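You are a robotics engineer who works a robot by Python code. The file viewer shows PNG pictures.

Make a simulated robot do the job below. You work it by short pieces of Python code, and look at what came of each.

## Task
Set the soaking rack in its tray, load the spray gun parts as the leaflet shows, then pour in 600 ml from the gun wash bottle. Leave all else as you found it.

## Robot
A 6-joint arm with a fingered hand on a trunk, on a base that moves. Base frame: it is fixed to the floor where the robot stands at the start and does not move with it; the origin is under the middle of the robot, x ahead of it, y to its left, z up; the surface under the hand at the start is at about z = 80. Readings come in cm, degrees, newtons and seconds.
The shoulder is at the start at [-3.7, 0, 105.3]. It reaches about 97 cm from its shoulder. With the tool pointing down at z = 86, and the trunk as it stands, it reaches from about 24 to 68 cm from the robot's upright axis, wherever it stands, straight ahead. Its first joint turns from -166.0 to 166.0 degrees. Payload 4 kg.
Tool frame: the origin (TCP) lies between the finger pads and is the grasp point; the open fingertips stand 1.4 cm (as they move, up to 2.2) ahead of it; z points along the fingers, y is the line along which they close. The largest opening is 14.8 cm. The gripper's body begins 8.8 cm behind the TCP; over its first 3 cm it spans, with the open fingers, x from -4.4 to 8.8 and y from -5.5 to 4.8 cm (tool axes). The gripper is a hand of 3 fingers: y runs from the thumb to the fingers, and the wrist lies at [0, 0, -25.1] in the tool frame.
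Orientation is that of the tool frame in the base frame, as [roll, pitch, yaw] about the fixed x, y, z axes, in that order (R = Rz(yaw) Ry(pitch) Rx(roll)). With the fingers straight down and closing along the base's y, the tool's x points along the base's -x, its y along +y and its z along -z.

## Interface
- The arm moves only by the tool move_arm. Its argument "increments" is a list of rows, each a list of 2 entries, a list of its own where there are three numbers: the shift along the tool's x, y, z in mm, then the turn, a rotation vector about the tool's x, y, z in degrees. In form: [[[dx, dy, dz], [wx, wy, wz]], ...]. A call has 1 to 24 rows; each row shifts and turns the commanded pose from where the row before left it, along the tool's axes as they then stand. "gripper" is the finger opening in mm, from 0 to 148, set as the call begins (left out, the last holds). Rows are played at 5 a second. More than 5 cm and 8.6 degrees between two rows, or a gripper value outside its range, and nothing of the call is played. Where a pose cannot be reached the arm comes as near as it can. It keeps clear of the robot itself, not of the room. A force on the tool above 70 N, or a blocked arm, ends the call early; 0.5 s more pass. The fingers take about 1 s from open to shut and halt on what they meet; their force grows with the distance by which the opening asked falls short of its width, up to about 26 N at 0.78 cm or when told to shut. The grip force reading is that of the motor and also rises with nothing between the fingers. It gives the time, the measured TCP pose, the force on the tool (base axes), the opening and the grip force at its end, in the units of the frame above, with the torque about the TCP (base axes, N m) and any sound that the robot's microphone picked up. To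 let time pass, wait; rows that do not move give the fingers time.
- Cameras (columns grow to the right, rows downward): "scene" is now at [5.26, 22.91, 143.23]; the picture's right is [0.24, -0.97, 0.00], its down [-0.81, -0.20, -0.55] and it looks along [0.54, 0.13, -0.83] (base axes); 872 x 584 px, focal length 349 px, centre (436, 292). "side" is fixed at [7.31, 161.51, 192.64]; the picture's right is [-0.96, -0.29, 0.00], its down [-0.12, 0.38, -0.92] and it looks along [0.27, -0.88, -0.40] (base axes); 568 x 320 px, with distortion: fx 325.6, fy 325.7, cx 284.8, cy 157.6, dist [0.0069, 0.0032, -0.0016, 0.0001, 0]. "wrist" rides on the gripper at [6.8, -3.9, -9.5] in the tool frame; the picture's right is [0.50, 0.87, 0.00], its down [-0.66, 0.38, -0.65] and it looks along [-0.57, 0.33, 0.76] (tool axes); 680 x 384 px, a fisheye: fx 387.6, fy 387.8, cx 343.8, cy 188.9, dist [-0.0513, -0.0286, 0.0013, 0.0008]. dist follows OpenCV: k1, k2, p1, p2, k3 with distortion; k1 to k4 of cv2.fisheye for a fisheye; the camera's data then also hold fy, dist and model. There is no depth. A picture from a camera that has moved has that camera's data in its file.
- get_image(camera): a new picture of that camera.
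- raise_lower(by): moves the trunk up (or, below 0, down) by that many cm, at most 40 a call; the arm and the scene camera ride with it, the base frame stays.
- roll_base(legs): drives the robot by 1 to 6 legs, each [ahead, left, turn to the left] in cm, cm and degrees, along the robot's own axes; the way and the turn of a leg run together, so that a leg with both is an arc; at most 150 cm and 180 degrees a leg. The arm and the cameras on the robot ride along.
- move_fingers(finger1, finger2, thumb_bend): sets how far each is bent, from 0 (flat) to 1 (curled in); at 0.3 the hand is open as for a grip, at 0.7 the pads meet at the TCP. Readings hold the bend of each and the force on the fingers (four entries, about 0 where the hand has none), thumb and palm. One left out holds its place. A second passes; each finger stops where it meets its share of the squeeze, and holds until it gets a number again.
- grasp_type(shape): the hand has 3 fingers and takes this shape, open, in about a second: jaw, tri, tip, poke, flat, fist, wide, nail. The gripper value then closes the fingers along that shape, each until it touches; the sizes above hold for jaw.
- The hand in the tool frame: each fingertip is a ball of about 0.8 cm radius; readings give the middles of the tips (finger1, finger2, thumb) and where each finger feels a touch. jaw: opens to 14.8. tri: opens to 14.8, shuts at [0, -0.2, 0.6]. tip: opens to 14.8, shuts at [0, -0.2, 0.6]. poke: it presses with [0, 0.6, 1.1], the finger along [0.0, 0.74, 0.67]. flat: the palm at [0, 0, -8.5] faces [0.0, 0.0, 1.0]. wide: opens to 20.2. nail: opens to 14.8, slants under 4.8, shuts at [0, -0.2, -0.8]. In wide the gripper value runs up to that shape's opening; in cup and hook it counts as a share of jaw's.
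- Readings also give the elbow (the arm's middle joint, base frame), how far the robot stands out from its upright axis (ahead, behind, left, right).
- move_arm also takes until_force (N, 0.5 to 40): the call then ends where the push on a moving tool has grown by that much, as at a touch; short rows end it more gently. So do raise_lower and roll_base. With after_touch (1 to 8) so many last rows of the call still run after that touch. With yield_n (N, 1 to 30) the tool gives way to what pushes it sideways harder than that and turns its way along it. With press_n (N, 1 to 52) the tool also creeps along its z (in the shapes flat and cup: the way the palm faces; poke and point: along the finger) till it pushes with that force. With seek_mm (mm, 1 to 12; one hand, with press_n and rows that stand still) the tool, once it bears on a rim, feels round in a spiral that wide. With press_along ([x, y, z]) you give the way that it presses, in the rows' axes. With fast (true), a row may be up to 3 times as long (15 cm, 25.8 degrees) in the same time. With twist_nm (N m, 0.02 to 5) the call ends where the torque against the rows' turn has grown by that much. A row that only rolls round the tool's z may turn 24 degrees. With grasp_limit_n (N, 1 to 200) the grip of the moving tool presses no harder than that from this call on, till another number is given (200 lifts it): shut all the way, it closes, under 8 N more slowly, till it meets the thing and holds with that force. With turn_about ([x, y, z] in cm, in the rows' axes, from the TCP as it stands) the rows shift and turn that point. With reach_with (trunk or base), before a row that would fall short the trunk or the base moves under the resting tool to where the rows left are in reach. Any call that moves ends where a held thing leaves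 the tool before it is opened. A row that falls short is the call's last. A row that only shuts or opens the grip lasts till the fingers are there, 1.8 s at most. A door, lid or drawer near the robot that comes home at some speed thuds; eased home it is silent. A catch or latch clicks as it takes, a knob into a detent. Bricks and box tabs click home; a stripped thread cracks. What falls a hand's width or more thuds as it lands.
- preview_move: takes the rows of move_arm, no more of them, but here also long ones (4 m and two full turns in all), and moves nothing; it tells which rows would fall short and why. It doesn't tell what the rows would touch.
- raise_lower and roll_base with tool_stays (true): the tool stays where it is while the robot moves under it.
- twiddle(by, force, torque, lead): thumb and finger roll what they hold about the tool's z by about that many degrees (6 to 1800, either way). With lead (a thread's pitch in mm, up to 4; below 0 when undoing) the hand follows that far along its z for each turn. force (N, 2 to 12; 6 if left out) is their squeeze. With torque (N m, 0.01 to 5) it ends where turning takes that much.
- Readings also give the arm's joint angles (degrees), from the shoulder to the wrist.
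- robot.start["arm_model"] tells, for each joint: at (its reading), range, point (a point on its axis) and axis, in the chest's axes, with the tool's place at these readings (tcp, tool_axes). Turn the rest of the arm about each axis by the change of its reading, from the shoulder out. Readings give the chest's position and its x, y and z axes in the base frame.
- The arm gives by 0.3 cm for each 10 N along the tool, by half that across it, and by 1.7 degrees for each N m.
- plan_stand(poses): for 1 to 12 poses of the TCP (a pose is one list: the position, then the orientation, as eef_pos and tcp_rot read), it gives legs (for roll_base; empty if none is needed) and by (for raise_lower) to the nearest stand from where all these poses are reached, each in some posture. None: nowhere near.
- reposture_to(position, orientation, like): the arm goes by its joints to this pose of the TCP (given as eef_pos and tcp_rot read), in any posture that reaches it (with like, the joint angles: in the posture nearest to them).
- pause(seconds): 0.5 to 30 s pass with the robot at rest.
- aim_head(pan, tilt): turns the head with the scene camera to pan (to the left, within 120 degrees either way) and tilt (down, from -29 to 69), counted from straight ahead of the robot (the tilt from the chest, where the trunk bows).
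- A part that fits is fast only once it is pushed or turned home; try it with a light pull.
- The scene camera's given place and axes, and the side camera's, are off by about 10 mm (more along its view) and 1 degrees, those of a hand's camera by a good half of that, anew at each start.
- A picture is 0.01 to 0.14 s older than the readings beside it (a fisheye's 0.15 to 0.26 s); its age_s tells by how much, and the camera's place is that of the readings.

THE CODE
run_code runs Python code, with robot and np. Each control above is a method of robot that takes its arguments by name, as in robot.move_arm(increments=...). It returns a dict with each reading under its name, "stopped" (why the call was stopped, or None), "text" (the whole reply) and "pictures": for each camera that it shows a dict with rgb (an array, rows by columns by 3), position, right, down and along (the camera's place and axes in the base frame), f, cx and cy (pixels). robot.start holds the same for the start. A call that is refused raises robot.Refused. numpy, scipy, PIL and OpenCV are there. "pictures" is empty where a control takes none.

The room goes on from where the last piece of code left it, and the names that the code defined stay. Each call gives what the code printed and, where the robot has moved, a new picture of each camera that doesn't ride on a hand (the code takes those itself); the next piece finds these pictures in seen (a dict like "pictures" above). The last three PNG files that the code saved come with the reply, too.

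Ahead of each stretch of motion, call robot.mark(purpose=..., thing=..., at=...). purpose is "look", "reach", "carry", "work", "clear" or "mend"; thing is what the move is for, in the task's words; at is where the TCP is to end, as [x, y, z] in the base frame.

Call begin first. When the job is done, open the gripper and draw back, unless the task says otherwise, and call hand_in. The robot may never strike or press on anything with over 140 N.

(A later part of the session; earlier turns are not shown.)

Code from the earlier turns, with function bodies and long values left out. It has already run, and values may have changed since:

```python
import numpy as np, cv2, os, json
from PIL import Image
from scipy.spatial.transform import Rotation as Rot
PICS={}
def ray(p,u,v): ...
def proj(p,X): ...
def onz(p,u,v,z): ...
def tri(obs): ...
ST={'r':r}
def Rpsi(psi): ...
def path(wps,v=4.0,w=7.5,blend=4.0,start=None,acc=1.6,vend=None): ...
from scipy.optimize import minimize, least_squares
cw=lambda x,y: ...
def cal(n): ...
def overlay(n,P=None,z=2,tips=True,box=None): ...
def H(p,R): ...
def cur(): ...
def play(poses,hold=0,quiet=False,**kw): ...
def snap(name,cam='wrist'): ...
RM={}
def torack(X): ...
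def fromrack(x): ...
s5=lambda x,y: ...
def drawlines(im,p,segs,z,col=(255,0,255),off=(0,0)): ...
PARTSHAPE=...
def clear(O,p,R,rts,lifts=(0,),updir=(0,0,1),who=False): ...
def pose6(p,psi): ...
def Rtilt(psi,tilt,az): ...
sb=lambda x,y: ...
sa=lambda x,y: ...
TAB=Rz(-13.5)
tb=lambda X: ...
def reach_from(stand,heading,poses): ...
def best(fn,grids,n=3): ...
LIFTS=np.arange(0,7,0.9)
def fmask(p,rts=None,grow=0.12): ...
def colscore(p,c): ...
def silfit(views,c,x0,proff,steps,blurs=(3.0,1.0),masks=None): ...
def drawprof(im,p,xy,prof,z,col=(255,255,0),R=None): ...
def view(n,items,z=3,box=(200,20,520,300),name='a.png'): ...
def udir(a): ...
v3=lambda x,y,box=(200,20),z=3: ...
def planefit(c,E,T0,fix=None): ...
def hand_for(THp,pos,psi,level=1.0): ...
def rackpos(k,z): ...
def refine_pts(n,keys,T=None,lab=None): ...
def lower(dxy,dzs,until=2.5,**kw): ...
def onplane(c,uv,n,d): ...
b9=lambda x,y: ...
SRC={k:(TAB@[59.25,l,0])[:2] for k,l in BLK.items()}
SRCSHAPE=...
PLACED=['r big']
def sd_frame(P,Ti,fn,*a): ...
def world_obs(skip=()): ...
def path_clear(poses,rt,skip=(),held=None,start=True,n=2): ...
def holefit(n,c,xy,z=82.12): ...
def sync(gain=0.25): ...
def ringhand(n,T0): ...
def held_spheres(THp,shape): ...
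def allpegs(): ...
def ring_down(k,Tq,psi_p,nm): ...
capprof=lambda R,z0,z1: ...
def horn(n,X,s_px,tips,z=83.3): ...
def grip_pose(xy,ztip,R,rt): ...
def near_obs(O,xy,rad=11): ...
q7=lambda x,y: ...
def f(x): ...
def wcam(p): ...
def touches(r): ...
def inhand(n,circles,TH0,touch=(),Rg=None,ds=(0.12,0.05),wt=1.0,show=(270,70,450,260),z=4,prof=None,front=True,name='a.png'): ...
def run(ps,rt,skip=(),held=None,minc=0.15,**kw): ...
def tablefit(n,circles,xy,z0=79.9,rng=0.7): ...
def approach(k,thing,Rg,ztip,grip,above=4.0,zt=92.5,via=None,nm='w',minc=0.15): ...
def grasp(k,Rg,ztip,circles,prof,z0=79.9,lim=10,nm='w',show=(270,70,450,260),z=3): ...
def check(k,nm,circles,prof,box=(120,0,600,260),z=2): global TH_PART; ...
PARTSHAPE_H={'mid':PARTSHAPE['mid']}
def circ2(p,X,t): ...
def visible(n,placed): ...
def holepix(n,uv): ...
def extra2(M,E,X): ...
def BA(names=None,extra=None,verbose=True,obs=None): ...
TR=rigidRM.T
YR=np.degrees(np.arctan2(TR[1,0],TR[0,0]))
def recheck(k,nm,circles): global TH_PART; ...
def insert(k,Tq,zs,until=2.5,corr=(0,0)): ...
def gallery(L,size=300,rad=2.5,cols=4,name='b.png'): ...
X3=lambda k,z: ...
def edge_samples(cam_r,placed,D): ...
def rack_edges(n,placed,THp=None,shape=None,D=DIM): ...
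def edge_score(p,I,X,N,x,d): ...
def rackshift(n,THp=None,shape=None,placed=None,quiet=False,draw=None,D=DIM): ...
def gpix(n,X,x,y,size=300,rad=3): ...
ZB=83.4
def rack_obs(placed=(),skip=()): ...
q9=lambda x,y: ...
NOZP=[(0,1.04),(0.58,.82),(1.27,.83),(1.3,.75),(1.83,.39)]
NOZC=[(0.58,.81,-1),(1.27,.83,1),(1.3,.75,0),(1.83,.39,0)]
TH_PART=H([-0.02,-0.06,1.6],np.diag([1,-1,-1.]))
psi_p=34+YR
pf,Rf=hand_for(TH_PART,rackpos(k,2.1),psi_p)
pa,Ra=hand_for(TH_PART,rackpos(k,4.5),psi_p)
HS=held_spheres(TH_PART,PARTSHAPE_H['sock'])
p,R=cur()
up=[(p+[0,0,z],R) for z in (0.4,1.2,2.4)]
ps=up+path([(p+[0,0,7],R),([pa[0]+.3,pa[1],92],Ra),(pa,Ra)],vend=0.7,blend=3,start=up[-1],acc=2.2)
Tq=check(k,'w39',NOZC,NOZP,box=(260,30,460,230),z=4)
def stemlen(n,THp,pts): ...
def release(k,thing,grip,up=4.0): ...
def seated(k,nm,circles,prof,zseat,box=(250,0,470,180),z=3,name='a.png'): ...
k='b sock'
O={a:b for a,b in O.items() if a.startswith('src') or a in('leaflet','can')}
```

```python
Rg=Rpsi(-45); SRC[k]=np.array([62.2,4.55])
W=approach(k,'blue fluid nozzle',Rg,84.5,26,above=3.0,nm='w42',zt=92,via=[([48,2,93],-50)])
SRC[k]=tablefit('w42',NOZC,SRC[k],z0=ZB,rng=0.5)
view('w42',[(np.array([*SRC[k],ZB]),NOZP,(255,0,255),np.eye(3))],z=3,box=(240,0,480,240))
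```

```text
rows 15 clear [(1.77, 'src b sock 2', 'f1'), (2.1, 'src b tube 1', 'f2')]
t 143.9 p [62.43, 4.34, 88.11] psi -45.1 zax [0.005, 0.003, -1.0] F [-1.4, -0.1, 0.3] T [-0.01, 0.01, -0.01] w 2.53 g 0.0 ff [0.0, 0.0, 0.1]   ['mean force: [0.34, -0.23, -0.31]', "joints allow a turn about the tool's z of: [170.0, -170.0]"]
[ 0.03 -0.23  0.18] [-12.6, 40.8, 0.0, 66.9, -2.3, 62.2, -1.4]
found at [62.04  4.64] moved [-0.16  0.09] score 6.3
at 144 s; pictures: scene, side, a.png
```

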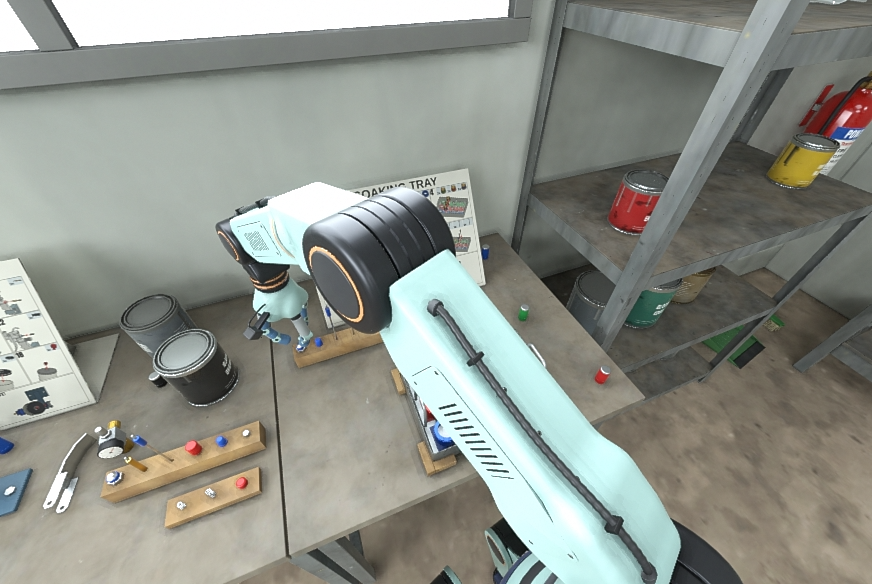

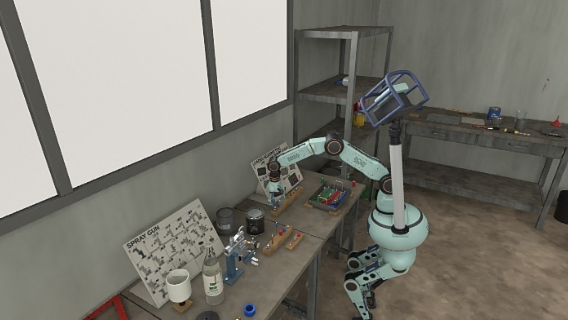

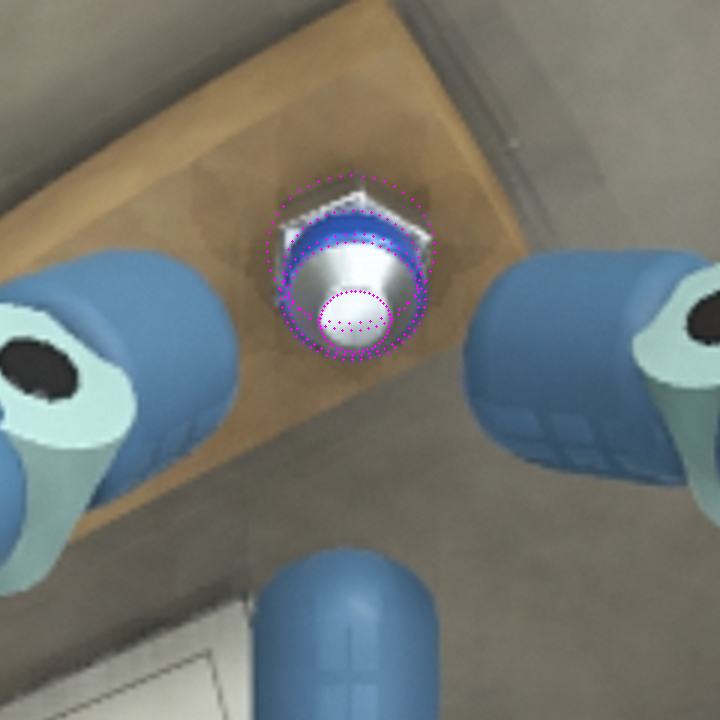

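```python
PARTSHAPE_H['sock']=[(.64,-1.93,0),(1.04,0,.6),(.83,.6,1.83)]
NOZP=[(-1.93,.63)]+NOZP[-5:]; NOZC2=NOZC+[(-1.93,.63,-1)]
def carry(k,thing,psi_p,zfinal,zhover,rt,lift=7,via=None,zt=92,upsteps=(0.4,1.2,2.4),level=1.0,back=(0,0),minc=0.1):
    pf,Rf=hand_for(TH_PART,rackpos(k,zfinal),psi_p,level); pa,Ra=hand_for(TH_PART,rackpos(k,zhover),psi_p,level)
    robot.mark(purpose='carry',thing=thing,at=pf.tolist())
    HS=held_spheres(TH_PART,PARTSHAPE_H[k.split()[1]]); p,R=cur()
    up=[(p+[0,0,z],R) for z in upsteps]
    ps=up+path([(p+[back[0],back[1],lift],R)]+(via or [])+[([pa[0]+.3,pa[1]+.1,max(zt,pa[2]+3)],Ra),(pa,Ra)],vend=0.7,blend=3,start=up[-1],acc=2.2)
    c=path_clear(ps[len(up)-1:],rt,skip=[k],held=HS,start=False,n=2); print(c); assert c[0][0]>minc
    return run(ps,rt,skip=[k],hold=2,minc=-0.15)
TH_PART=grasp(k,Rg,84.48,NOZC,NOZP,z0=ZB,lim=8,nm='w43',show=None)
assert 1.2<ST['r']['width']<1.9
TH_PART[:3,:3]=np.diag([1,-1,-1.])
r=carry(k,'blue fluid nozzle',34+YR,2.25,4.5,1.45,via=[([48,0,94],-55)],zt=93)
Tq=check(k,'w44',NOZC2,NOZP,box=(260,30,460,230),z=4); print(r['joint angles'])
```

```text
t 145.0 p [62.13, 4.74, 85.01] psi -45.1 zax [0.003, 0.003, -1.0] F [0.1, 0.0, -0.8] T [-0.01, 0.04, -0.02] w 2.53 g 0.0 ff [0.0, 0.0, 0.0]   ["joints allow a turn about the tool's z of: [170.0, -170.0]"]
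t 146.4 p [62.15, 4.73, 85.06] psi -45.1 zax [0.005, 0.003, -1.0] F [-0.6, 0.2, 0.9] T [0.04, 0.01, 0.0] w 1.4 g 5.6 ff [4.9, 5.1, 0.1]   ['mean force: [0.27, 0.03, 0.53]', 'touch: [[0.82, 0.45, 0.82], [-0.69, 0.47, 0.85], [0.03, -0.9, 0.57]]', "joints allow a turn about the tool's z of: [170.0, -170.0]"]
expected [0.   0.   1.58]
in hand: origin [ 0.   -0.05  1.53] axis [0.067, -0.013, -0.998] changed 3.9 deg score 7.39 touch r [0.92, 0.9, 0.84]
[(0.71, 'b tube', 'f2', np.float64(0.98)), (1.61, 'wall-v', 'th', np.float64(0.98))]
rows 20 clear [(0.4, 'block', 'f1'), (0.71, 'b tube', 'f2')]
t 150.9 p [27.46, -19.83, 86.82] psi -70.4 zax [0.003, -0.001, -1.0] F [0.4, -0.4, -0.4] T [-0.01, 0.02, 0.03] w 1.39 g 8.0 ff [7.1, 6.5, 0.0]   ['mean force: [-0.04, -0.15, -0.62]', 'touch: [[0.73, 0.36, 0.62], [-0.72, 0.45, 0.52], [0.13, -0.81, 0.56]]', "joints allow a turn about the tool's z of: [190.0, -150.0]"]
in hand: origin [ 0.01 -0.04  1.64] axis [0.041, 0.018, -0.999] changed 2.6 deg score 7.28 touch r [0.78, 0.9, 0.8]
w44 rack shift [-0.02 -0.15 -0.01 -0.01] mean score 5.2 n 351
part at [ 0.15 -5.89  4.32] target [ 0.   -5.81  1.81] axis [0.021, 0.036, 0.999]
[22.6, 1.5, 0.0, 143.0, 9.0, 26.1, -19.9]
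at 151 s; pictures: scene, side, a.png
```

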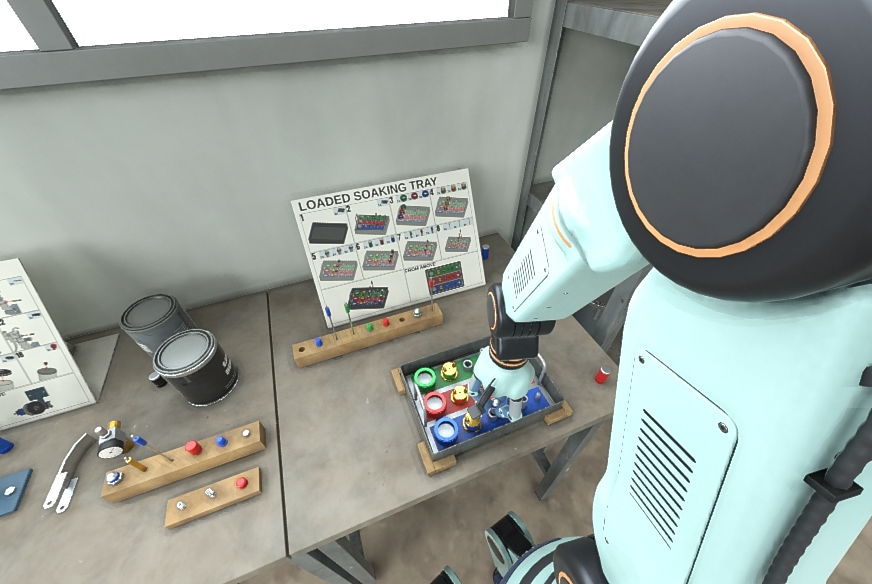

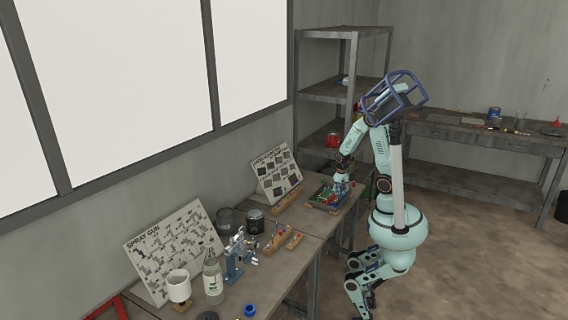

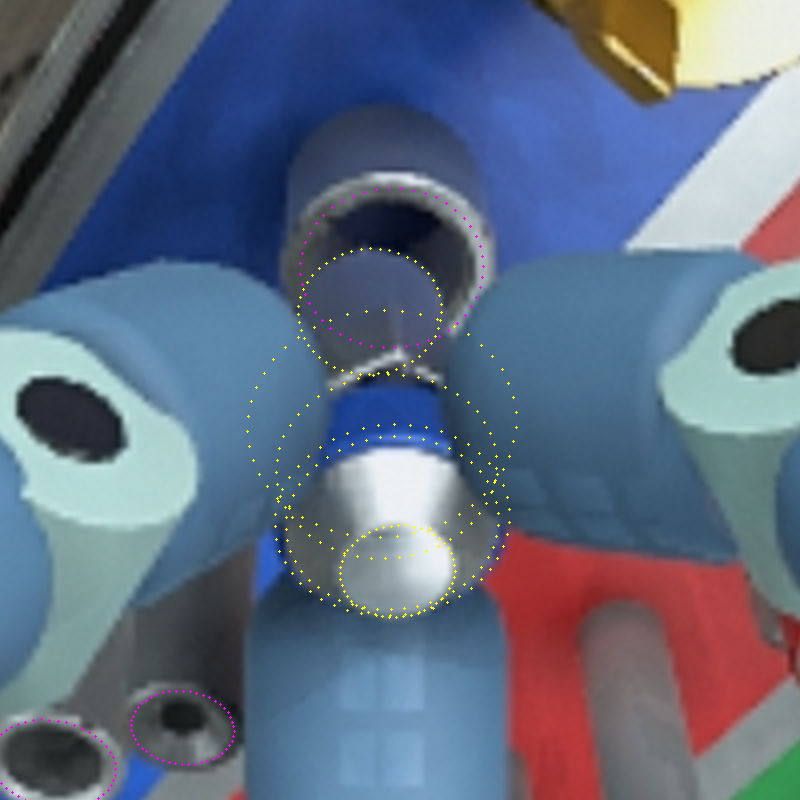

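```python
def insert(k,Tq,zs,until=2.5,corr=(0,0),lead=0.0,level=1.0,nc=2,**kw):
    """zs: heights of the part's origin over the plate; lead: where along its axis the leading end is"""
    sync(); p,R=cur(); ax=Tq[:3,2]; v=np.cross(ax,[0,0,1.]); s_=np.linalg.norm(v); rv=v/max(s_,1e-9)*np.arcsin(s_)*level
    tip=Tq[:3,3]+ax*lead; off=p+PERR_LAST()-tip; tgt=rackpos(k,0)+TR[:3,:3]@[corr[0],corr[1],0]; h=torack(Tq[:3,3])[2]; poses=[]
    for i,z in enumerate([z for z in zs if z<h]):
        f=min(1,(i+1)/nc); Rl=Rot.from_rotvec(rv*f).as_matrix(); t_=tip+(tgt-tip)*[f,f,0]+[0,0,z-h]
        poses.append((t_+Rl@off-PERR_LAST(),Rl@R))
    r=play(poses,until_force=until,**kw)
    zb=poses and ([z for z in zs if z<h][-1]+cur()[0][2]-poses[-1][0][2]); print('part origin now %.2f'%zb); return zb
def PERR_LAST(): return rackshift.last[1][:3]
zb=insert(k,Tq,(4.2,4.05,3.9,3.7,3.5,3.3,3.1,2.85,2.55,2.25),until=2.2,lead=-1.93)
if zb<2.7:
    r=release(k,'blue fluid nozzle',21); PLACED.append(k); seated(k,'w45',NOZC,NOZP[1:],1.9)
```

```text
t 153.4 p [27.69, -19.8, 84.62] psi -70.4 zax [0.027, 0.029, -0.999] F [-0.4, -0.4, -0.1] T [0.0, 0.0, 0.0] w 1.4 g 7.8 ff [6.5, 6.5, 0.1]   ['touch: [[0.64, 0.28, 0.57], [-0.74, 0.4, 0.72], [0.09, -0.85, 0.62]]', "joints allow a turn about the tool's z of: [200.0, -140.0]"]
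part origin now 2.25
t 155.8 p [27.73, -19.73, 88.64] psi -70.5 zax [0.021, 0.035, -0.999] F [-1.5, -0.9, -0.1] T [0.0, 0.03, -0.01] w 2.26 g 0.1 ff [0.1, 0.1, 0.0]   ['mean force: [0.45, -0.07, 0.31]', "joints allow a turn about the tool's z of: [200.0, -140.0]"]
w45 rack shift [ 0.05 -0.04  0.03 -0.04] mean score 5.2 n 342
found at [ 27.61 -19.86] moved [0.08 0.02] score 6.4
at 156 s; pictures: scene, side, a.png
```

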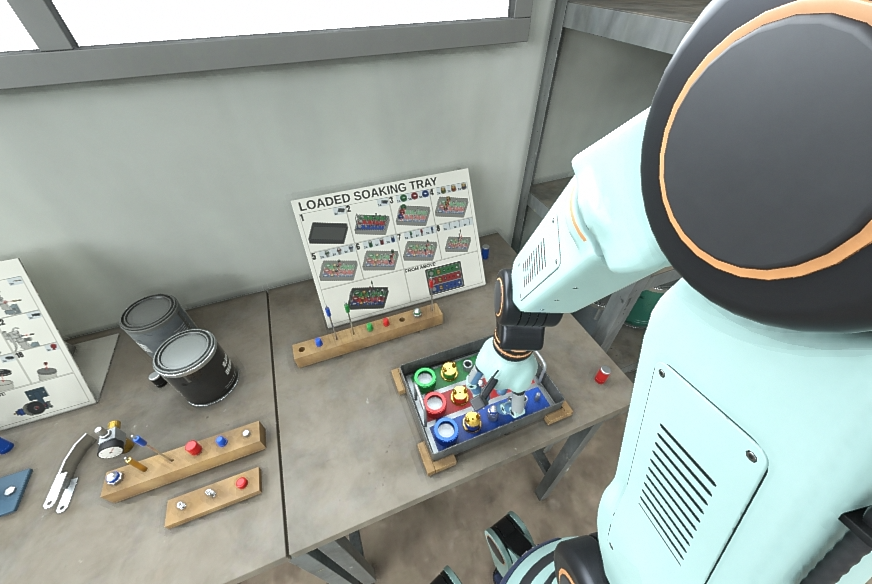

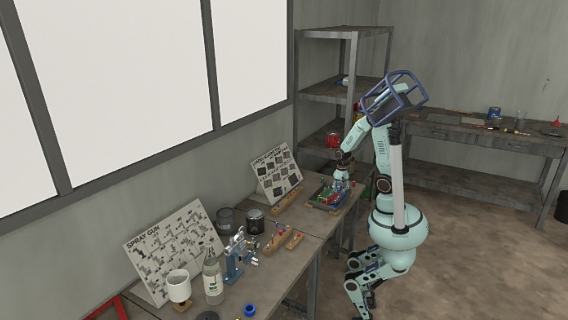

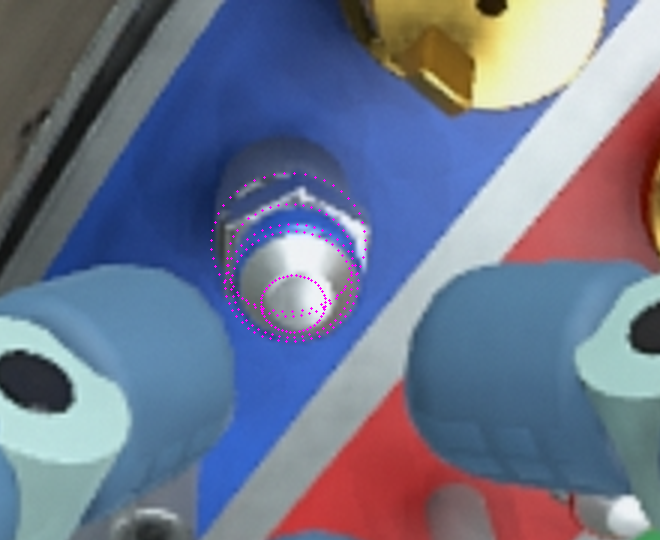

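```python
k='g sock'; SRC[k]=tablefit('w37',NOZC,SRC[k],z0=ZB,rng=0.5)
c=cal('w37'); print('r needle foot',onz(c,*cw(563,432),ZB),'head bottom',onz(c,*cw(531,722),90.85),SRC['r tube'])
SRC['r sock2']=onz(c,*cw(846,43),85.25)[:2]; print(SRC['r sock2'])
O=world_obs(skip=[k]); O={a:b for a,b in O.items() if a.startswith('src') or a=='leaflet'}
fn=lambda a,tl,az:clear(O,*grip_pose(SRC[k],84.45+tl*.02,Rtilt(a,tl,az),2.0),2.0,(0,1,2,4,7),who=True)
for tl in (7,9): print(tl,[(g,c) for c,g in best(fn,[range(-150,60,8),(tl,),(46,76,106)],6)])
Or=near_obs(rack_obs(PLACED,skip=[k]),RM[k],8)
for pk in (-134,-70,-6,42): print('pick',pk,[(g[0],c[0]) for c,g in best(lambda a:clear(Or,*grip_pose(RM[k],3.5,Rtilt(a,9,a+76-pk),1.8),1.8,LIFTS,who=True),[range(0,360,4)],8)])
```

```text
found at [ 55.89 -21.17] moved [ 0.04 -0.  ] score 5.4
r needle foot [ 54.96 -24.7   83.4 ] head bottom [ 55.15 -25.09  90.85] [ 55.25 -24.95]
[ 57.64 -13.59]
7 [((-134, 7, 76), (0.61, 'src r tube 2', 'palm')), ((-30, 7, 76), (0.58, 'src r tube 2', 'palm')), ((-54, 7, 76), (0.52, 'src r tube 2', 'palm')), ((-62, 7, 76), (0.51, 'src r tube 2', 'palm')), ((-142, 7, 46), (0.49, 'src r tube 2', 'palm')), ((50, 7, 76), (0.49, 'src r tube 2', 'palm'))]
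9 [((-30, 9, 76), (0.91, 'src r tube 2', 'palm')), ((-54, 9, 76), (0.87, 'src r tube 2', 'palm')), ((-62, 9, 76), (0.86, 'src r tube 2', 'palm')), ((-38, 9, 76), (0.83, 'src r tube 2', 'palm')), ((-22, 9, 106), (0.81, 'src r tube 2', 'palm')), ((-142, 9, 76), (0.8, 'src r tube 2', 'palm'))]
pick -134 [(156, 0.25), (160, 0.18), (272, 0.17), (88, 0.14), (164, 0.13), (84, 0.12), (268, 0.12), (168, 0.1)]
pick -70 [(272, 0.21), (160, 0.17), (200, 0.17), (276, 0.16), (204, 0.15), (92, 0.13), (196, 0.13), (164, 0.12)]
pick -6 [(276, 0.26), (208, 0.2), (280, 0.19), (152, 0.14), (284, 0.14), (28, 0.11), (288, 0.11), (32, 0.1)]
pick 42 [(32, 0.21), (276, 0.21), (148, 0.19), (280, 0.18), (284, 0.13), (212, 0.12), (36, 0.1), (288, 0.1)]
at 156 s; pictures: none, as the robot has not moved
```

```python
print([(g[0],c[0]) for c,g in best(lambda a:clear(Or,*grip_pose(RM[k],3.5,Rtilt(a,9,a+116),1.8),1.8,LIFTS,who=True),[range(0,360,4)],8)])
Rg=Rtilt(-40,9,76)
W=approach(k,'green fluid nozzle',Rg,84.65,25,above=3.0,nm='w46',zt=92)
SRC[k]=tablefit('w46',NOZC,SRC[k],z0=ZB,rng=0.4)
view('w46',[(np.array([*SRC[k],ZB]),NOZP[1:],(255,0,255),np.eye(3))],z=2,box=(0,0,680,384))
P=snap('s46','scene'); gallery([('s46',[*SRC['r tube'],93])],size=500,cols=1,rad=12)
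```

```text
[(276, 0.21), (204, 0.2), (208, 0.18), (272, 0.16), (156, 0.15), (280, 0.14), (28, 0.13), (200, 0.11)]
rows 12 clear [(0.24, 'src r tube 1', 'f2'), (0.34, 'src r tube 2', 'f2')]
t 158.7 p [56.16, -20.99, 88.21] psi -40.0 zax [-0.039, -0.151, -0.988] F [0.8, 0.1, 0.4] T [-0.02, 0.0, -0.01] w 2.68 g 0.2 ff [0.1, 0.1, 0.1]   ['mean force: [0.29, 0.11, 0.16]', "joints allow a turn about the tool's z of: [190.0, -150.0]"]
[0.17 0.1  0.07] [8.4, 31.7, 0.0, 85.0, -9.1, 54.6, -22.7]
found at [ 55.87 -21.23] moved [-0.02 -0.05] score 6.2
at 159 s; pictures: scene, side, a.png, b.png
```

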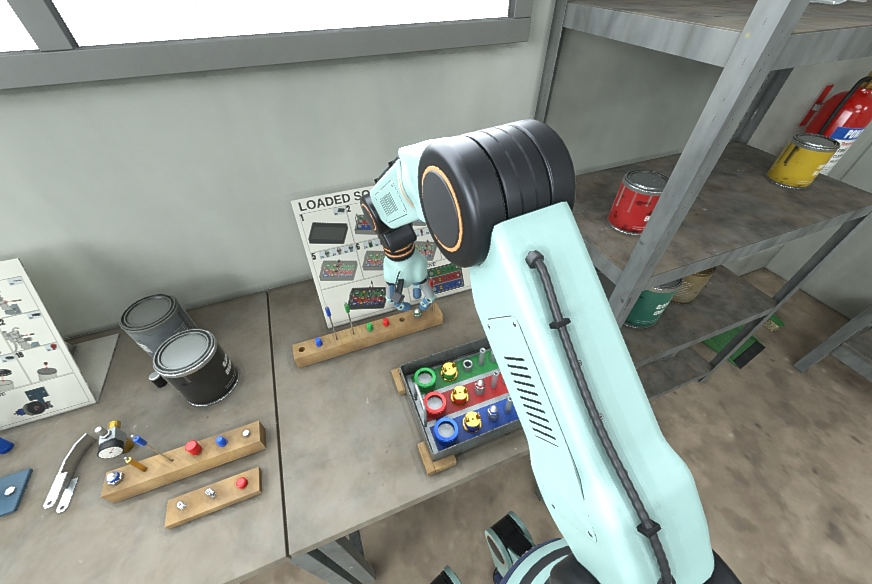

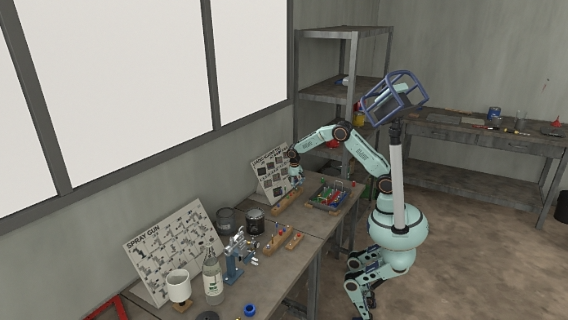

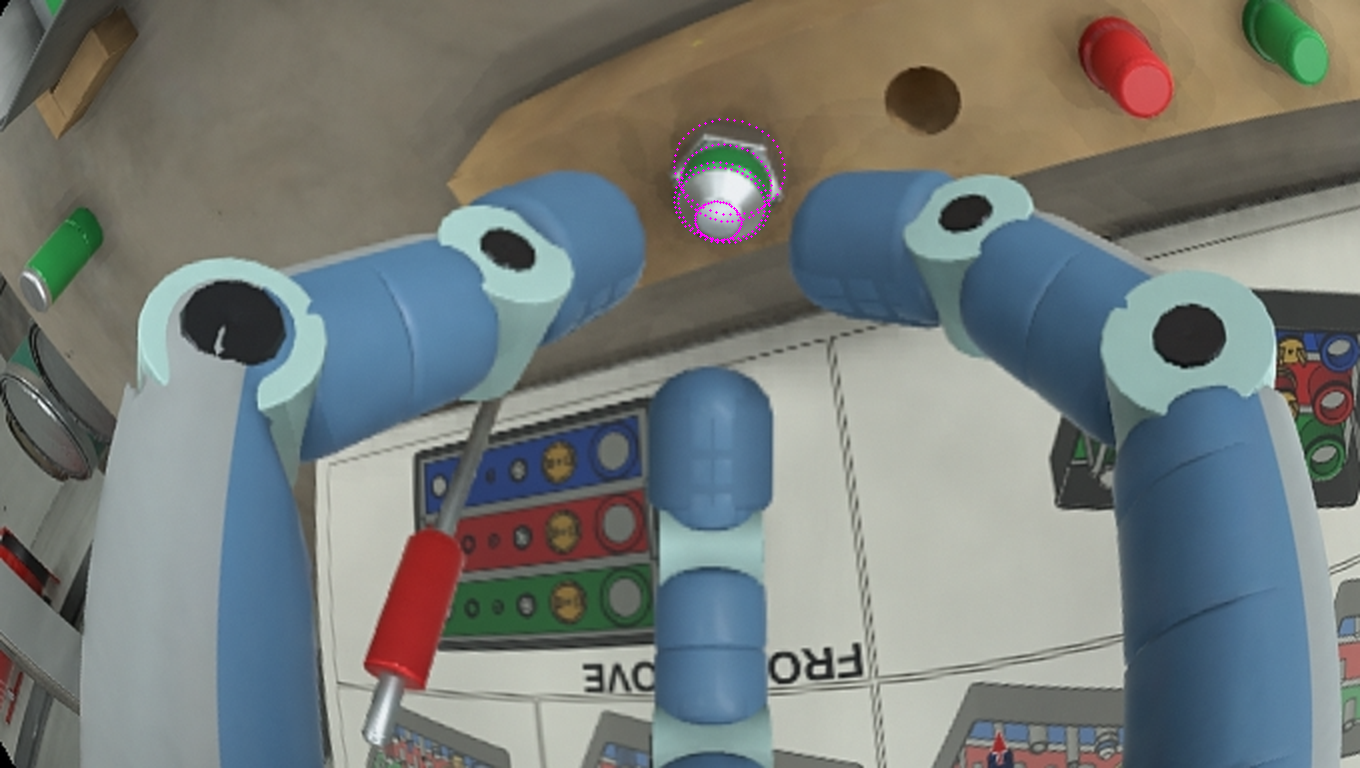

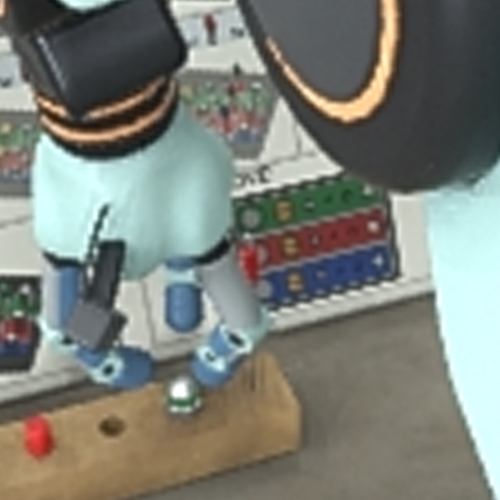

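```python
c=cal('w46'); Xn,e=tri([(c,*cw(375,738)),gpix('w8',[*(TAB@[59.25,-11.35,0])[:2],92.5],752,69)]); print(Xn,e)
pg,_=grip_pose(SRC[k],84.63,Rg,2); q=Rg.T@(Xn-pg); print('needle top in tool frame',q,np.hypot(*q[:2]))
assert np.hypot(*q[:2])>4.9 or q[2]>-8.35
TH_PART=grasp(k,Rg,84.63,NOZC,NOZP,z0=ZB,lim=8,nm='w47',show=(290,80,420,220),z=5)
```

```text
[ 55.24 -24.97  94.09] [array([0.3, 2. ]), array([-0.2, -0.6])]
needle top in tool frame [-4.49 -2.67 -8.25] 5.228343317847607
t 160.0 p [56.0, -21.18, 85.27] psi -40.1 zax [-0.04, -0.151, -0.988] F [-0.3, -0.6, 0.9] T [0.0, 0.01, 0.02] w 2.56 g 0.0 ff [1.7, 0.0, 0.0]   ['touch: [[1.38, 1.23, 1.35], -, -]', "joints allow a turn about the tool's z of: [190.0, -150.0]"]
t 161.3 p [55.83, -21.22, 85.11] psi -40.0 zax [-0.039, -0.151, -0.988] F [-0.9, 0.5, 1.6] T [0.02, 0.03, 0.03] w 1.29 g 8.3 ff [5.0, 4.9, 0.0]   ['mean force: [0.13, 0.7, 2.39]', 'touch: [[0.82, 0.66, 0.76], [-0.93, 0.35, 0.74], [0.12, -0.69, 0.64]]', "joints allow a turn about the tool's z of: [190.0, -150.0]"]
expected [0.16 0.11 1.71]
in hand: origin [0.03 0.19 1.66] axis [-0.104, -0.098, -0.99] changed 1.6 deg score 6.99 touch r [1.04, 0.9, 0.8]
at 161 s; pictures: scene, side, a.png
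```

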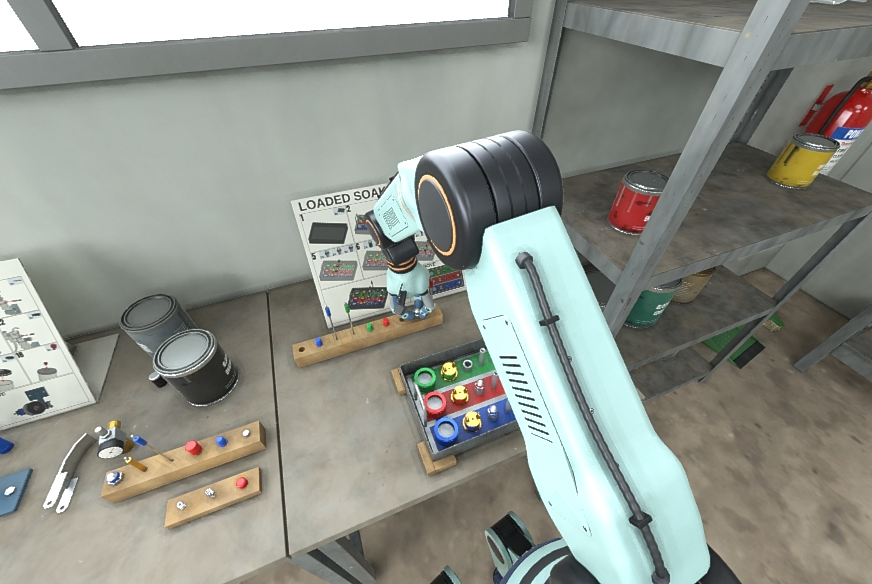

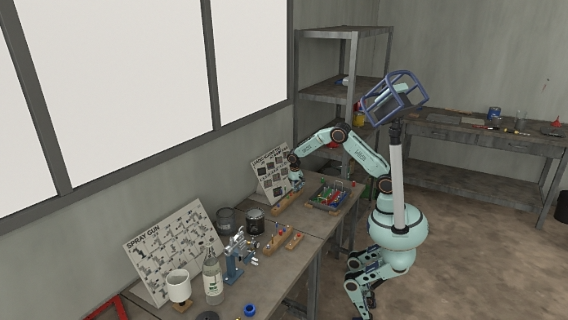

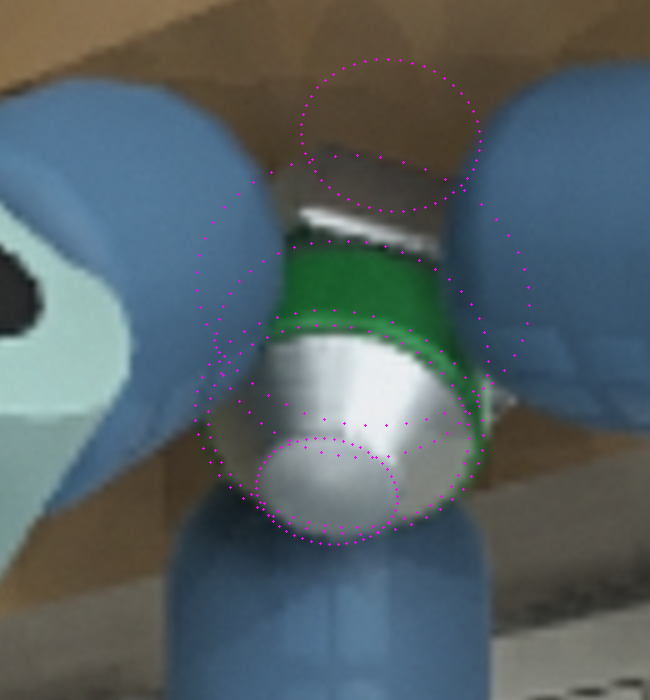

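```python
TH_PART[:3,:3]=Rg.T@np.eye(3)
print([(a,clear(Or,*hand_for(TH_PART,[0,RM[k][1],2.35],a),1.8,LIFTS,who=True)) for a in (26,29,32,35)])
p,R=cur()
r=carry(k,'green fluid nozzle',30+YR,2.3,4.5,1.4,lift=5,back=(0,2.5),via=[([47,-18,92],R)],zt=91)
Tq=check(k,'w48',NOZC2,NOZP,box=(260,30,460,230),z=4)
```

```text
[(26, (0.05, 'g tube', 'f2')), (29, (0.02, 'part g mid 2', 'f1')), (32, (-0.09, 'part g mid 2', 'f1')), (35, (-0.19, 'part g mid 2', 'f1'))]
[(0.82, 'g tube', 'f2', np.float64(0.96)), (1.41, 'block', 'held', np.float64(0.0))]
rows 15 clear [(0.32, 'block', 'f1'), (0.82, 'g tube', 'f2')]
t 164.8 p [38.74, -22.59, 86.78] psi -73.8 zax [-0.115, -0.104, -0.988] F [-0.2, -1.0, 0.0] T [-0.02, -0.01, -0.01] w 1.25 g 8.4 ff [5.3, 7.3, 0.1]   ['mean force: [0.25, -0.29, -0.8]', 'touch: [[0.71, 0.61, 0.69], [-0.82, 0.34, 0.54], [-0.01, -0.73, 0.6]]', "joints allow a turn about the tool's z of: [160.0, -170.0]"]
in hand: origin [0.02 0.15 1.65] axis [-0.016, -0.048, -0.999] changed 6.9 deg score 7.05 touch r [0.86, 0.86, 0.83]
w48 rack shift [-0.   -0.18 -0.13 -0.06] mean score 5.1 n 357
part at [0.15 5.8  4.27] target [0.   5.81 1.81] axis [0.067, 0.099, 0.993]
at 165 s; pictures: scene, side, a.png
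```

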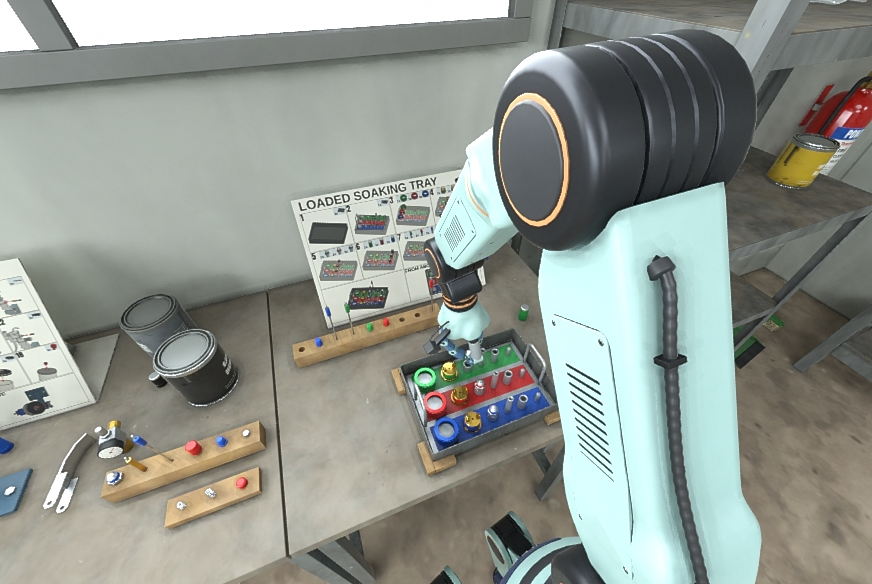

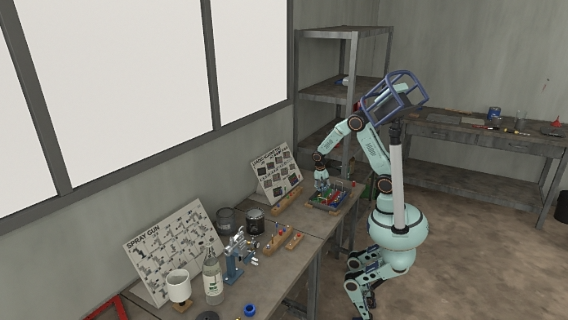

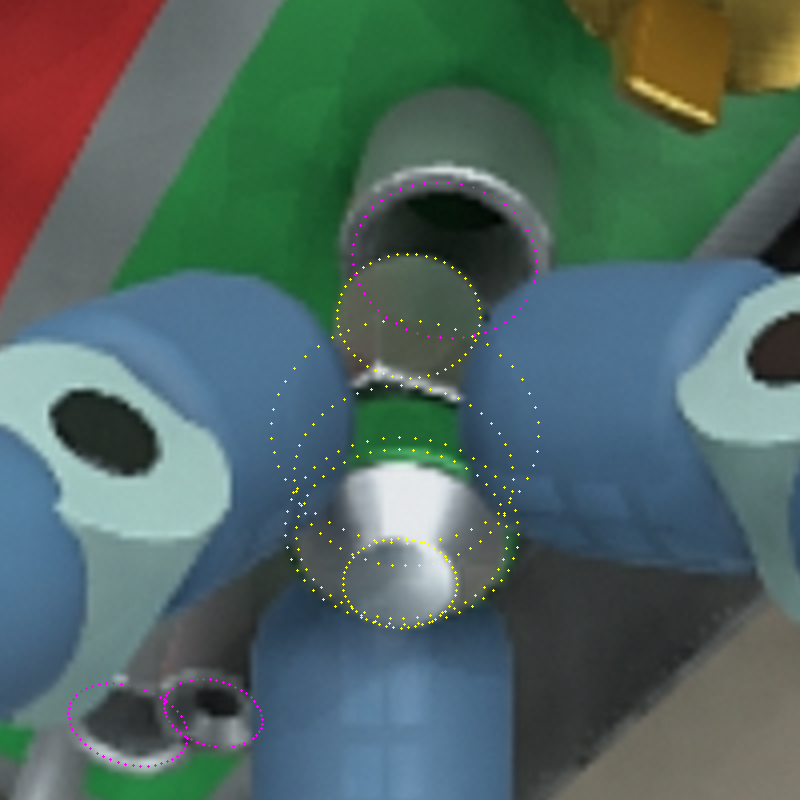

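```python
zb=insert(k,Tq,(4.22,4.15,4.08,4.0,3.88,3.7,3.5,3.3,3.1,2.85,2.55,2.3),until=2.2,lead=-1.93,nc=3)
if zb<2.7:
    r=release(k,'green fluid nozzle',20); PLACED.append(k); seated(k,'w49',NOZC,NOZP[1:],1.9)
    PARTSHAPE['sock']=[(1.04,1.81,2.5),(.83,2.5,3.2),(.6,3.2,3.75)]
    gallery([('w46',X3('g pin',82)),('w8',X3('r pin',82)),('w36',X3('r pin',82)),('w36',X3('g pin',82)),('w16',X3('b pin',82)),('w17',X3('b pin',82)),('w8',X3('b pin',82)),('s9',X3('g pin',82))],rad=3.5)
```

```text
t 167.5 p [38.82, -22.73, 85.08] psi -74.2 zax [-0.047, -0.002, -0.999] F [-0.4, -0.2, 0.3] T [-0.01, -0.03, -0.01] w 1.27 g 8.3 ff [6.0, 8.0, 0.0]   ['touch: [[0.74, 0.63, 0.6], [-0.77, 0.39, 0.63], [-0.12, -0.72, 0.57]]', "joints allow a turn about the tool's z of: [180.0, -160.0]"]
part origin now 2.30
t 170.1 p [38.82, -22.74, 89.02] psi -74.0 zax [-0.048, -0.004, -0.999] F [0.7, 0.0, 0.0] T [-0.02, -0.03, 0.0] w 2.05 g 0.0 ff [0.0, 0.1, 0.0]   ['mean force: [0.02, -0.23, 0.31]', "joints allow a turn about the tool's z of: [180.0, -160.0]"]
w49 rack shift [ 0.05 -0.2   0.09 -0.04] mean score 5.3 n 385
found at [ 38.77 -22.87] moved [-0.01 -0.11] score 6.2
at 170 s; pictures: scene, side, a.png, b.png
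```

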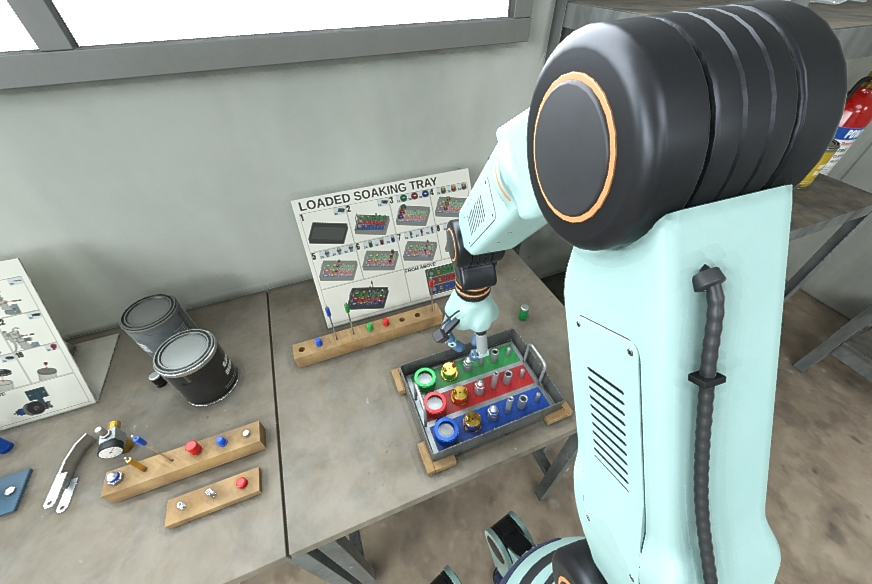

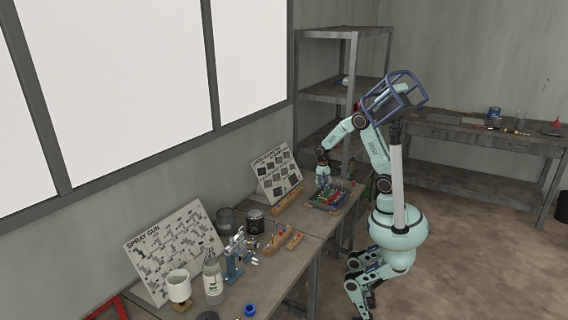

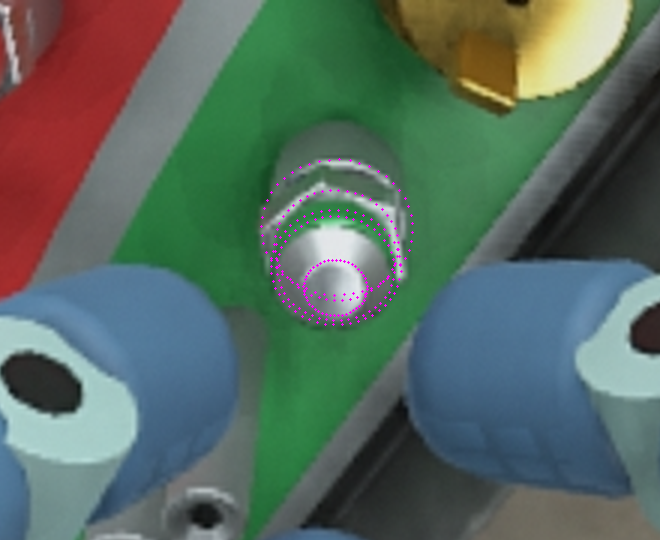

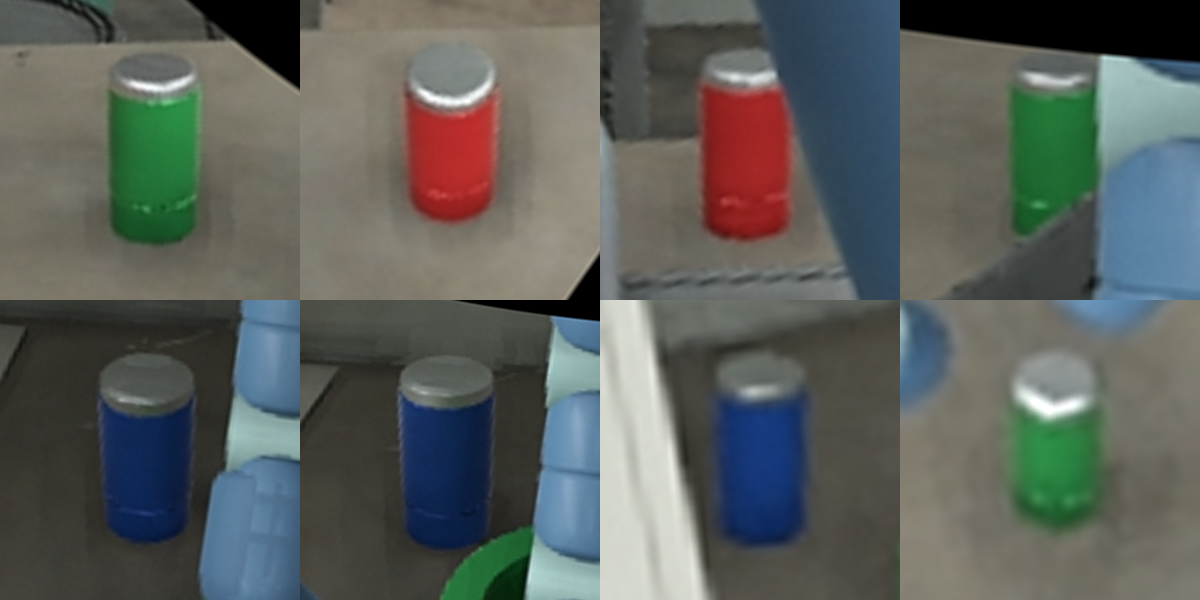

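```python
for k_,L,xy in [('g pin',[('w46',154,72),('s9',1054,375),('w36',1054,70)],None),('r pin',[('w8',451,70),('w36',745,63)],None),('b pin',[('w16',147,376),('w17',446,373),('w8',761,373)],None)]:
    if k_!='b pin': print(k_,tri([gpix(n,X3(k_,82),x,y,rad=3.5) for n,x,y in L])[0])
    else: print(k_,[onz(*gpix(n,X3(k_,82),x,y,rad=3.5),84.15) for n,x,y in L])
PARTSHAPE['pin']=[(1.03,0,4.2)]; SRCSHAPE['pin']=[(1.03,79.9,84.15)]
LIFTS=np.arange(0,8,0.7)
for k,placed in [('g pin',[]),('r pin',[]),('b pin',['r pin']),('r pin',['g pin','b pin']),('g pin',['r pin'])]:
    O=near_obs(rack_obs(PLACED+placed,skip=[k]),RM[k],8)
    for zt in (4.0,4.6):
        fn=lambda a,tl,az:clear(O,*grip_pose(RM[k],zt,Rtilt(a,tl,az),1.95),1.95,LIFTS,who=True)
        print(k,placed,zt,[(g[0],c[0]) for c,g in best(fn,[range(0,360,5),(0,),(0,)],8)])
    if k=='r pin':
        for tl in (6,10): print('    ',[(g,c) for c,g in best(fn,[range(0,360,5),(tl,),(150,180,210)],4)])
```

```text
g pin [ 42.57 -43.24  83.97]
r pin [ 20.6  -44.49  83.89]
b pin [array([ 65.82, -51.12,  84.15]), array([ 65.56, -51.08,  84.15]), array([ 65.58, -51.2 ,  84.15])]
g pin [] 4.0 [(155, 0.52), (150, 0.44), (40, 0.43), (35, 0.41), (160, 0.41), (275, 0.41), (280, 0.41), (145, 0.36)]
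g pin [] 4.6 [(35, 0.77), (155, 0.77), (275, 0.77), (30, 0.69), (150, 0.69), (270, 0.69), (25, 0.62), (145, 0.62)]
r pin [] 4.0 [(60, -0.63), (180, -0.63), (300, -0.63), (65, -0.83), (175, -0.83), (55, -0.96), (185, -0.96), (295, -0.96)]
r pin [] 4.6 [(60, -0.63), (180, -0.63), (300, -0.63), (65, -0.68), (175, -0.68), (55, -0.93), (70, -0.93), (170, -0.93)]
     [((65, 6, 180), (-0.38, 'h+12_3', 'th')), ((175, 6, 180), (-0.38, 'h+12_1', 'th')), ((65, 6, 150), (-0.41, 'h+12_3', 'th')), ((175, 6, 210), (-0.41, 'h+12_1', 'th'))]
     [((65, 10, 180), (-0.2, 'h+12_3', 'th')), ((175, 10, 180), (-0.2, 'h+12_1', 'th')), ((65, 10, 150), (-0.24, 'h+12_3', 'th')), ((175, 10, 210), (-0.24, 'h+12_2', 'th'))]
b pin ['r pin'] 4.0 [(85, 0.52), (90, 0.44), (200, 0.43), (80, 0.41), (205, 0.41), (320, 0.41), (325, 0.41), (95, 0.36)]
b pin ['r pin'] 4.6 [(85, 0.77), (205, 0.77), (325, 0.77), (90, 0.69), (210, 0.69), (330, 0.69), (95, 0.62), (215, 0.62)]
r pin ['g pin', 'b pin'] 4.0 [(60, -0.63), (180, -0.63), (300, -0.63), (65, -0.83), (175, -0.83), (55, -0.96), (185, -0.96), (295, -0.96)]
r pin ['g pin', 'b pin'] 4.6 [(60, -0.63), (180, -0.63), (300, -0.63), (65, -0.68), (175, -0.68), (55, -0.93), (70, -0.93), (170, -0.93)]
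     [((65, 6, 180), (-0.38, 'h+12_3', 'th')), ((175, 6, 180), (-0.38, 'h+12_1', 'th')), ((65, 6, 150), (-0.41, 'h+12_3', 'th')), ((175, 6, 210), (-0.41, 'h+12_1', 'th'))]
     [((65, 10, 180), (-0.2, 'h+12_3', 'th')), ((175, 10, 180), (-0.2, 'h+12_1', 'th')), ((65, 10, 150), (-0.24, 'h+12_3', 'th')), ((175, 10, 210), (-0.24, 'h+12_2', 'th'))]
g pin ['r pin'] 4.0 [(155, 0.52), (150, 0.44), (40, 0.43), (35, 0.41), (160, 0.41), (275, 0.41), (280, 0.41), (145, 0.36)]
g pin ['r pin'] 4.6 [(35, 0.77), (155, 0.77), (275, 0.77), (30, 0.69), (150, 0.69), (270, 0.69), (25, 0.62), (145, 0.62)]
at 170 s; pictures: none, as the robot has not moved
```

```python
def handle_pts(u,h=7.15,v=2.9,rc=0.9):
    Q=[(u,v,0)]+[(u,v-rc+rc*np.cos(a),h-rc+rc*np.sin(a)) for a in np.linspace(0,np.pi/2,5)]
    return Q+[(q[0],-q[1],q[2]) for q in Q[::-1]]
ims=[]
for n in ['w8','w36','w41','w45']:
    im=np.array(overlay(n,{},z=2,tips=False)); Q=[fromrack(q) for q in handle_pts(12.25)]; drawlines(im,cal(n),list(zip(Q[:-1],Q[1:])),2)
    u=proj(cal(n),fromrack([12.25,0,5]))*2; x0=int(np.clip(u[0]-200,0,960)); y0=int(np.clip(u[1]-200,0,368)); ims.append(im[y0:y0+400,x0:x0+400])
Image.fromarray(np.hstack(ims[:3])).save('a.png')
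k='r pin'; O=near_obs(rack_obs(PLACED,skip=[k]),RM[k],8)
for third,psi_r in (('f2',180),('f1',60),('th',300)):
  for dl in (0,0.3,0.5,0.7):
    rs=(dl+np.sqrt(dl*dl-4*(dl*dl-1.6**2)))/2; row=[]
    for zt in (4.6,5.2,5.7):
        rts=[(1.6-dl if f==third else rs)+0.25 for f in ('f1','f2','th')]
        row.append(clear(O,np.array([RM[k][0]-dl,0,zt+.5]),Rpsi(psi_r),rts,LIFTS,who=True))
    print(third,dl,round(rs,2),row)
```

```text
f2 0 1.6 [(-0.61, 'h+12_4', 'f1'), (-0.51, 'h+12_3', 'f1'), (-0.4, 'h+12_3', 'f1')]
f2 0.3 1.73 [(-0.35, 'h+12_4', 'f1'), (-0.26, 'h+12_3', 'f1'), (-0.14, 'h+12_3', 'f1')]
f2 0.5 1.79 [(-0.17, 'h+12_4', 'f1'), (-0.09, 'h+12_3', 'f1'), (0.03, 'h+12_3', 'f1')]
f2 0.7 1.83 [(0.01, 'h+12_4', 'f1'), (0.09, 'h+12_3', 'f1'), (0.21, 'h+12_3', 'f1')]
f1 0 1.6 [(-0.61, 'h+12_0', 'f2'), (-0.51, 'h+12_1', 'f2'), (-0.4, 'h+12_1', 'f2')]
f1 0.3 1.73 [(-0.35, 'h+12_0', 'f2'), (-0.26, 'h+12_1', 'f2'), (-0.14, 'h+12_1', 'f2')]
f1 0.5 1.79 [(-0.17, 'h+12_0', 'f2'), (-0.09, 'h+12_1', 'f2'), (0.03, 'h+12_1', 'f2')]
f1 0.7 1.83 [(0.01, 'h+12_1', 'f2'), (0.09, 'h+12_0', 'f2'), (0.21, 'h+12_1', 'f2')]
th 0 1.6 [(-0.61, 'h+12_4', 'f2'), (-0.51, 'h+12_3', 'f2'), (-0.4, 'h+12_1', 'f1')]
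th 0.3 1.73 [(-0.35, 'h+12_4', 'f2'), (-0.26, 'h+12_3', 'f2'), (-0.14, 'h+12_3', 'f2')]
th 0.5 1.79 [(-0.17, 'h+12_4', 'f2'), (-0.09, 'h+12_1', 'f1'), (0.03, 'h+12_3', 'f2')]
th 0.7 1.83 [(0.01, 'h+12_4', 'f2'), (0.09, 'h+12_0', 'f1'), (0.21, 'h+12_1', 'f1')]
at 170 s; pictures: a.png
```

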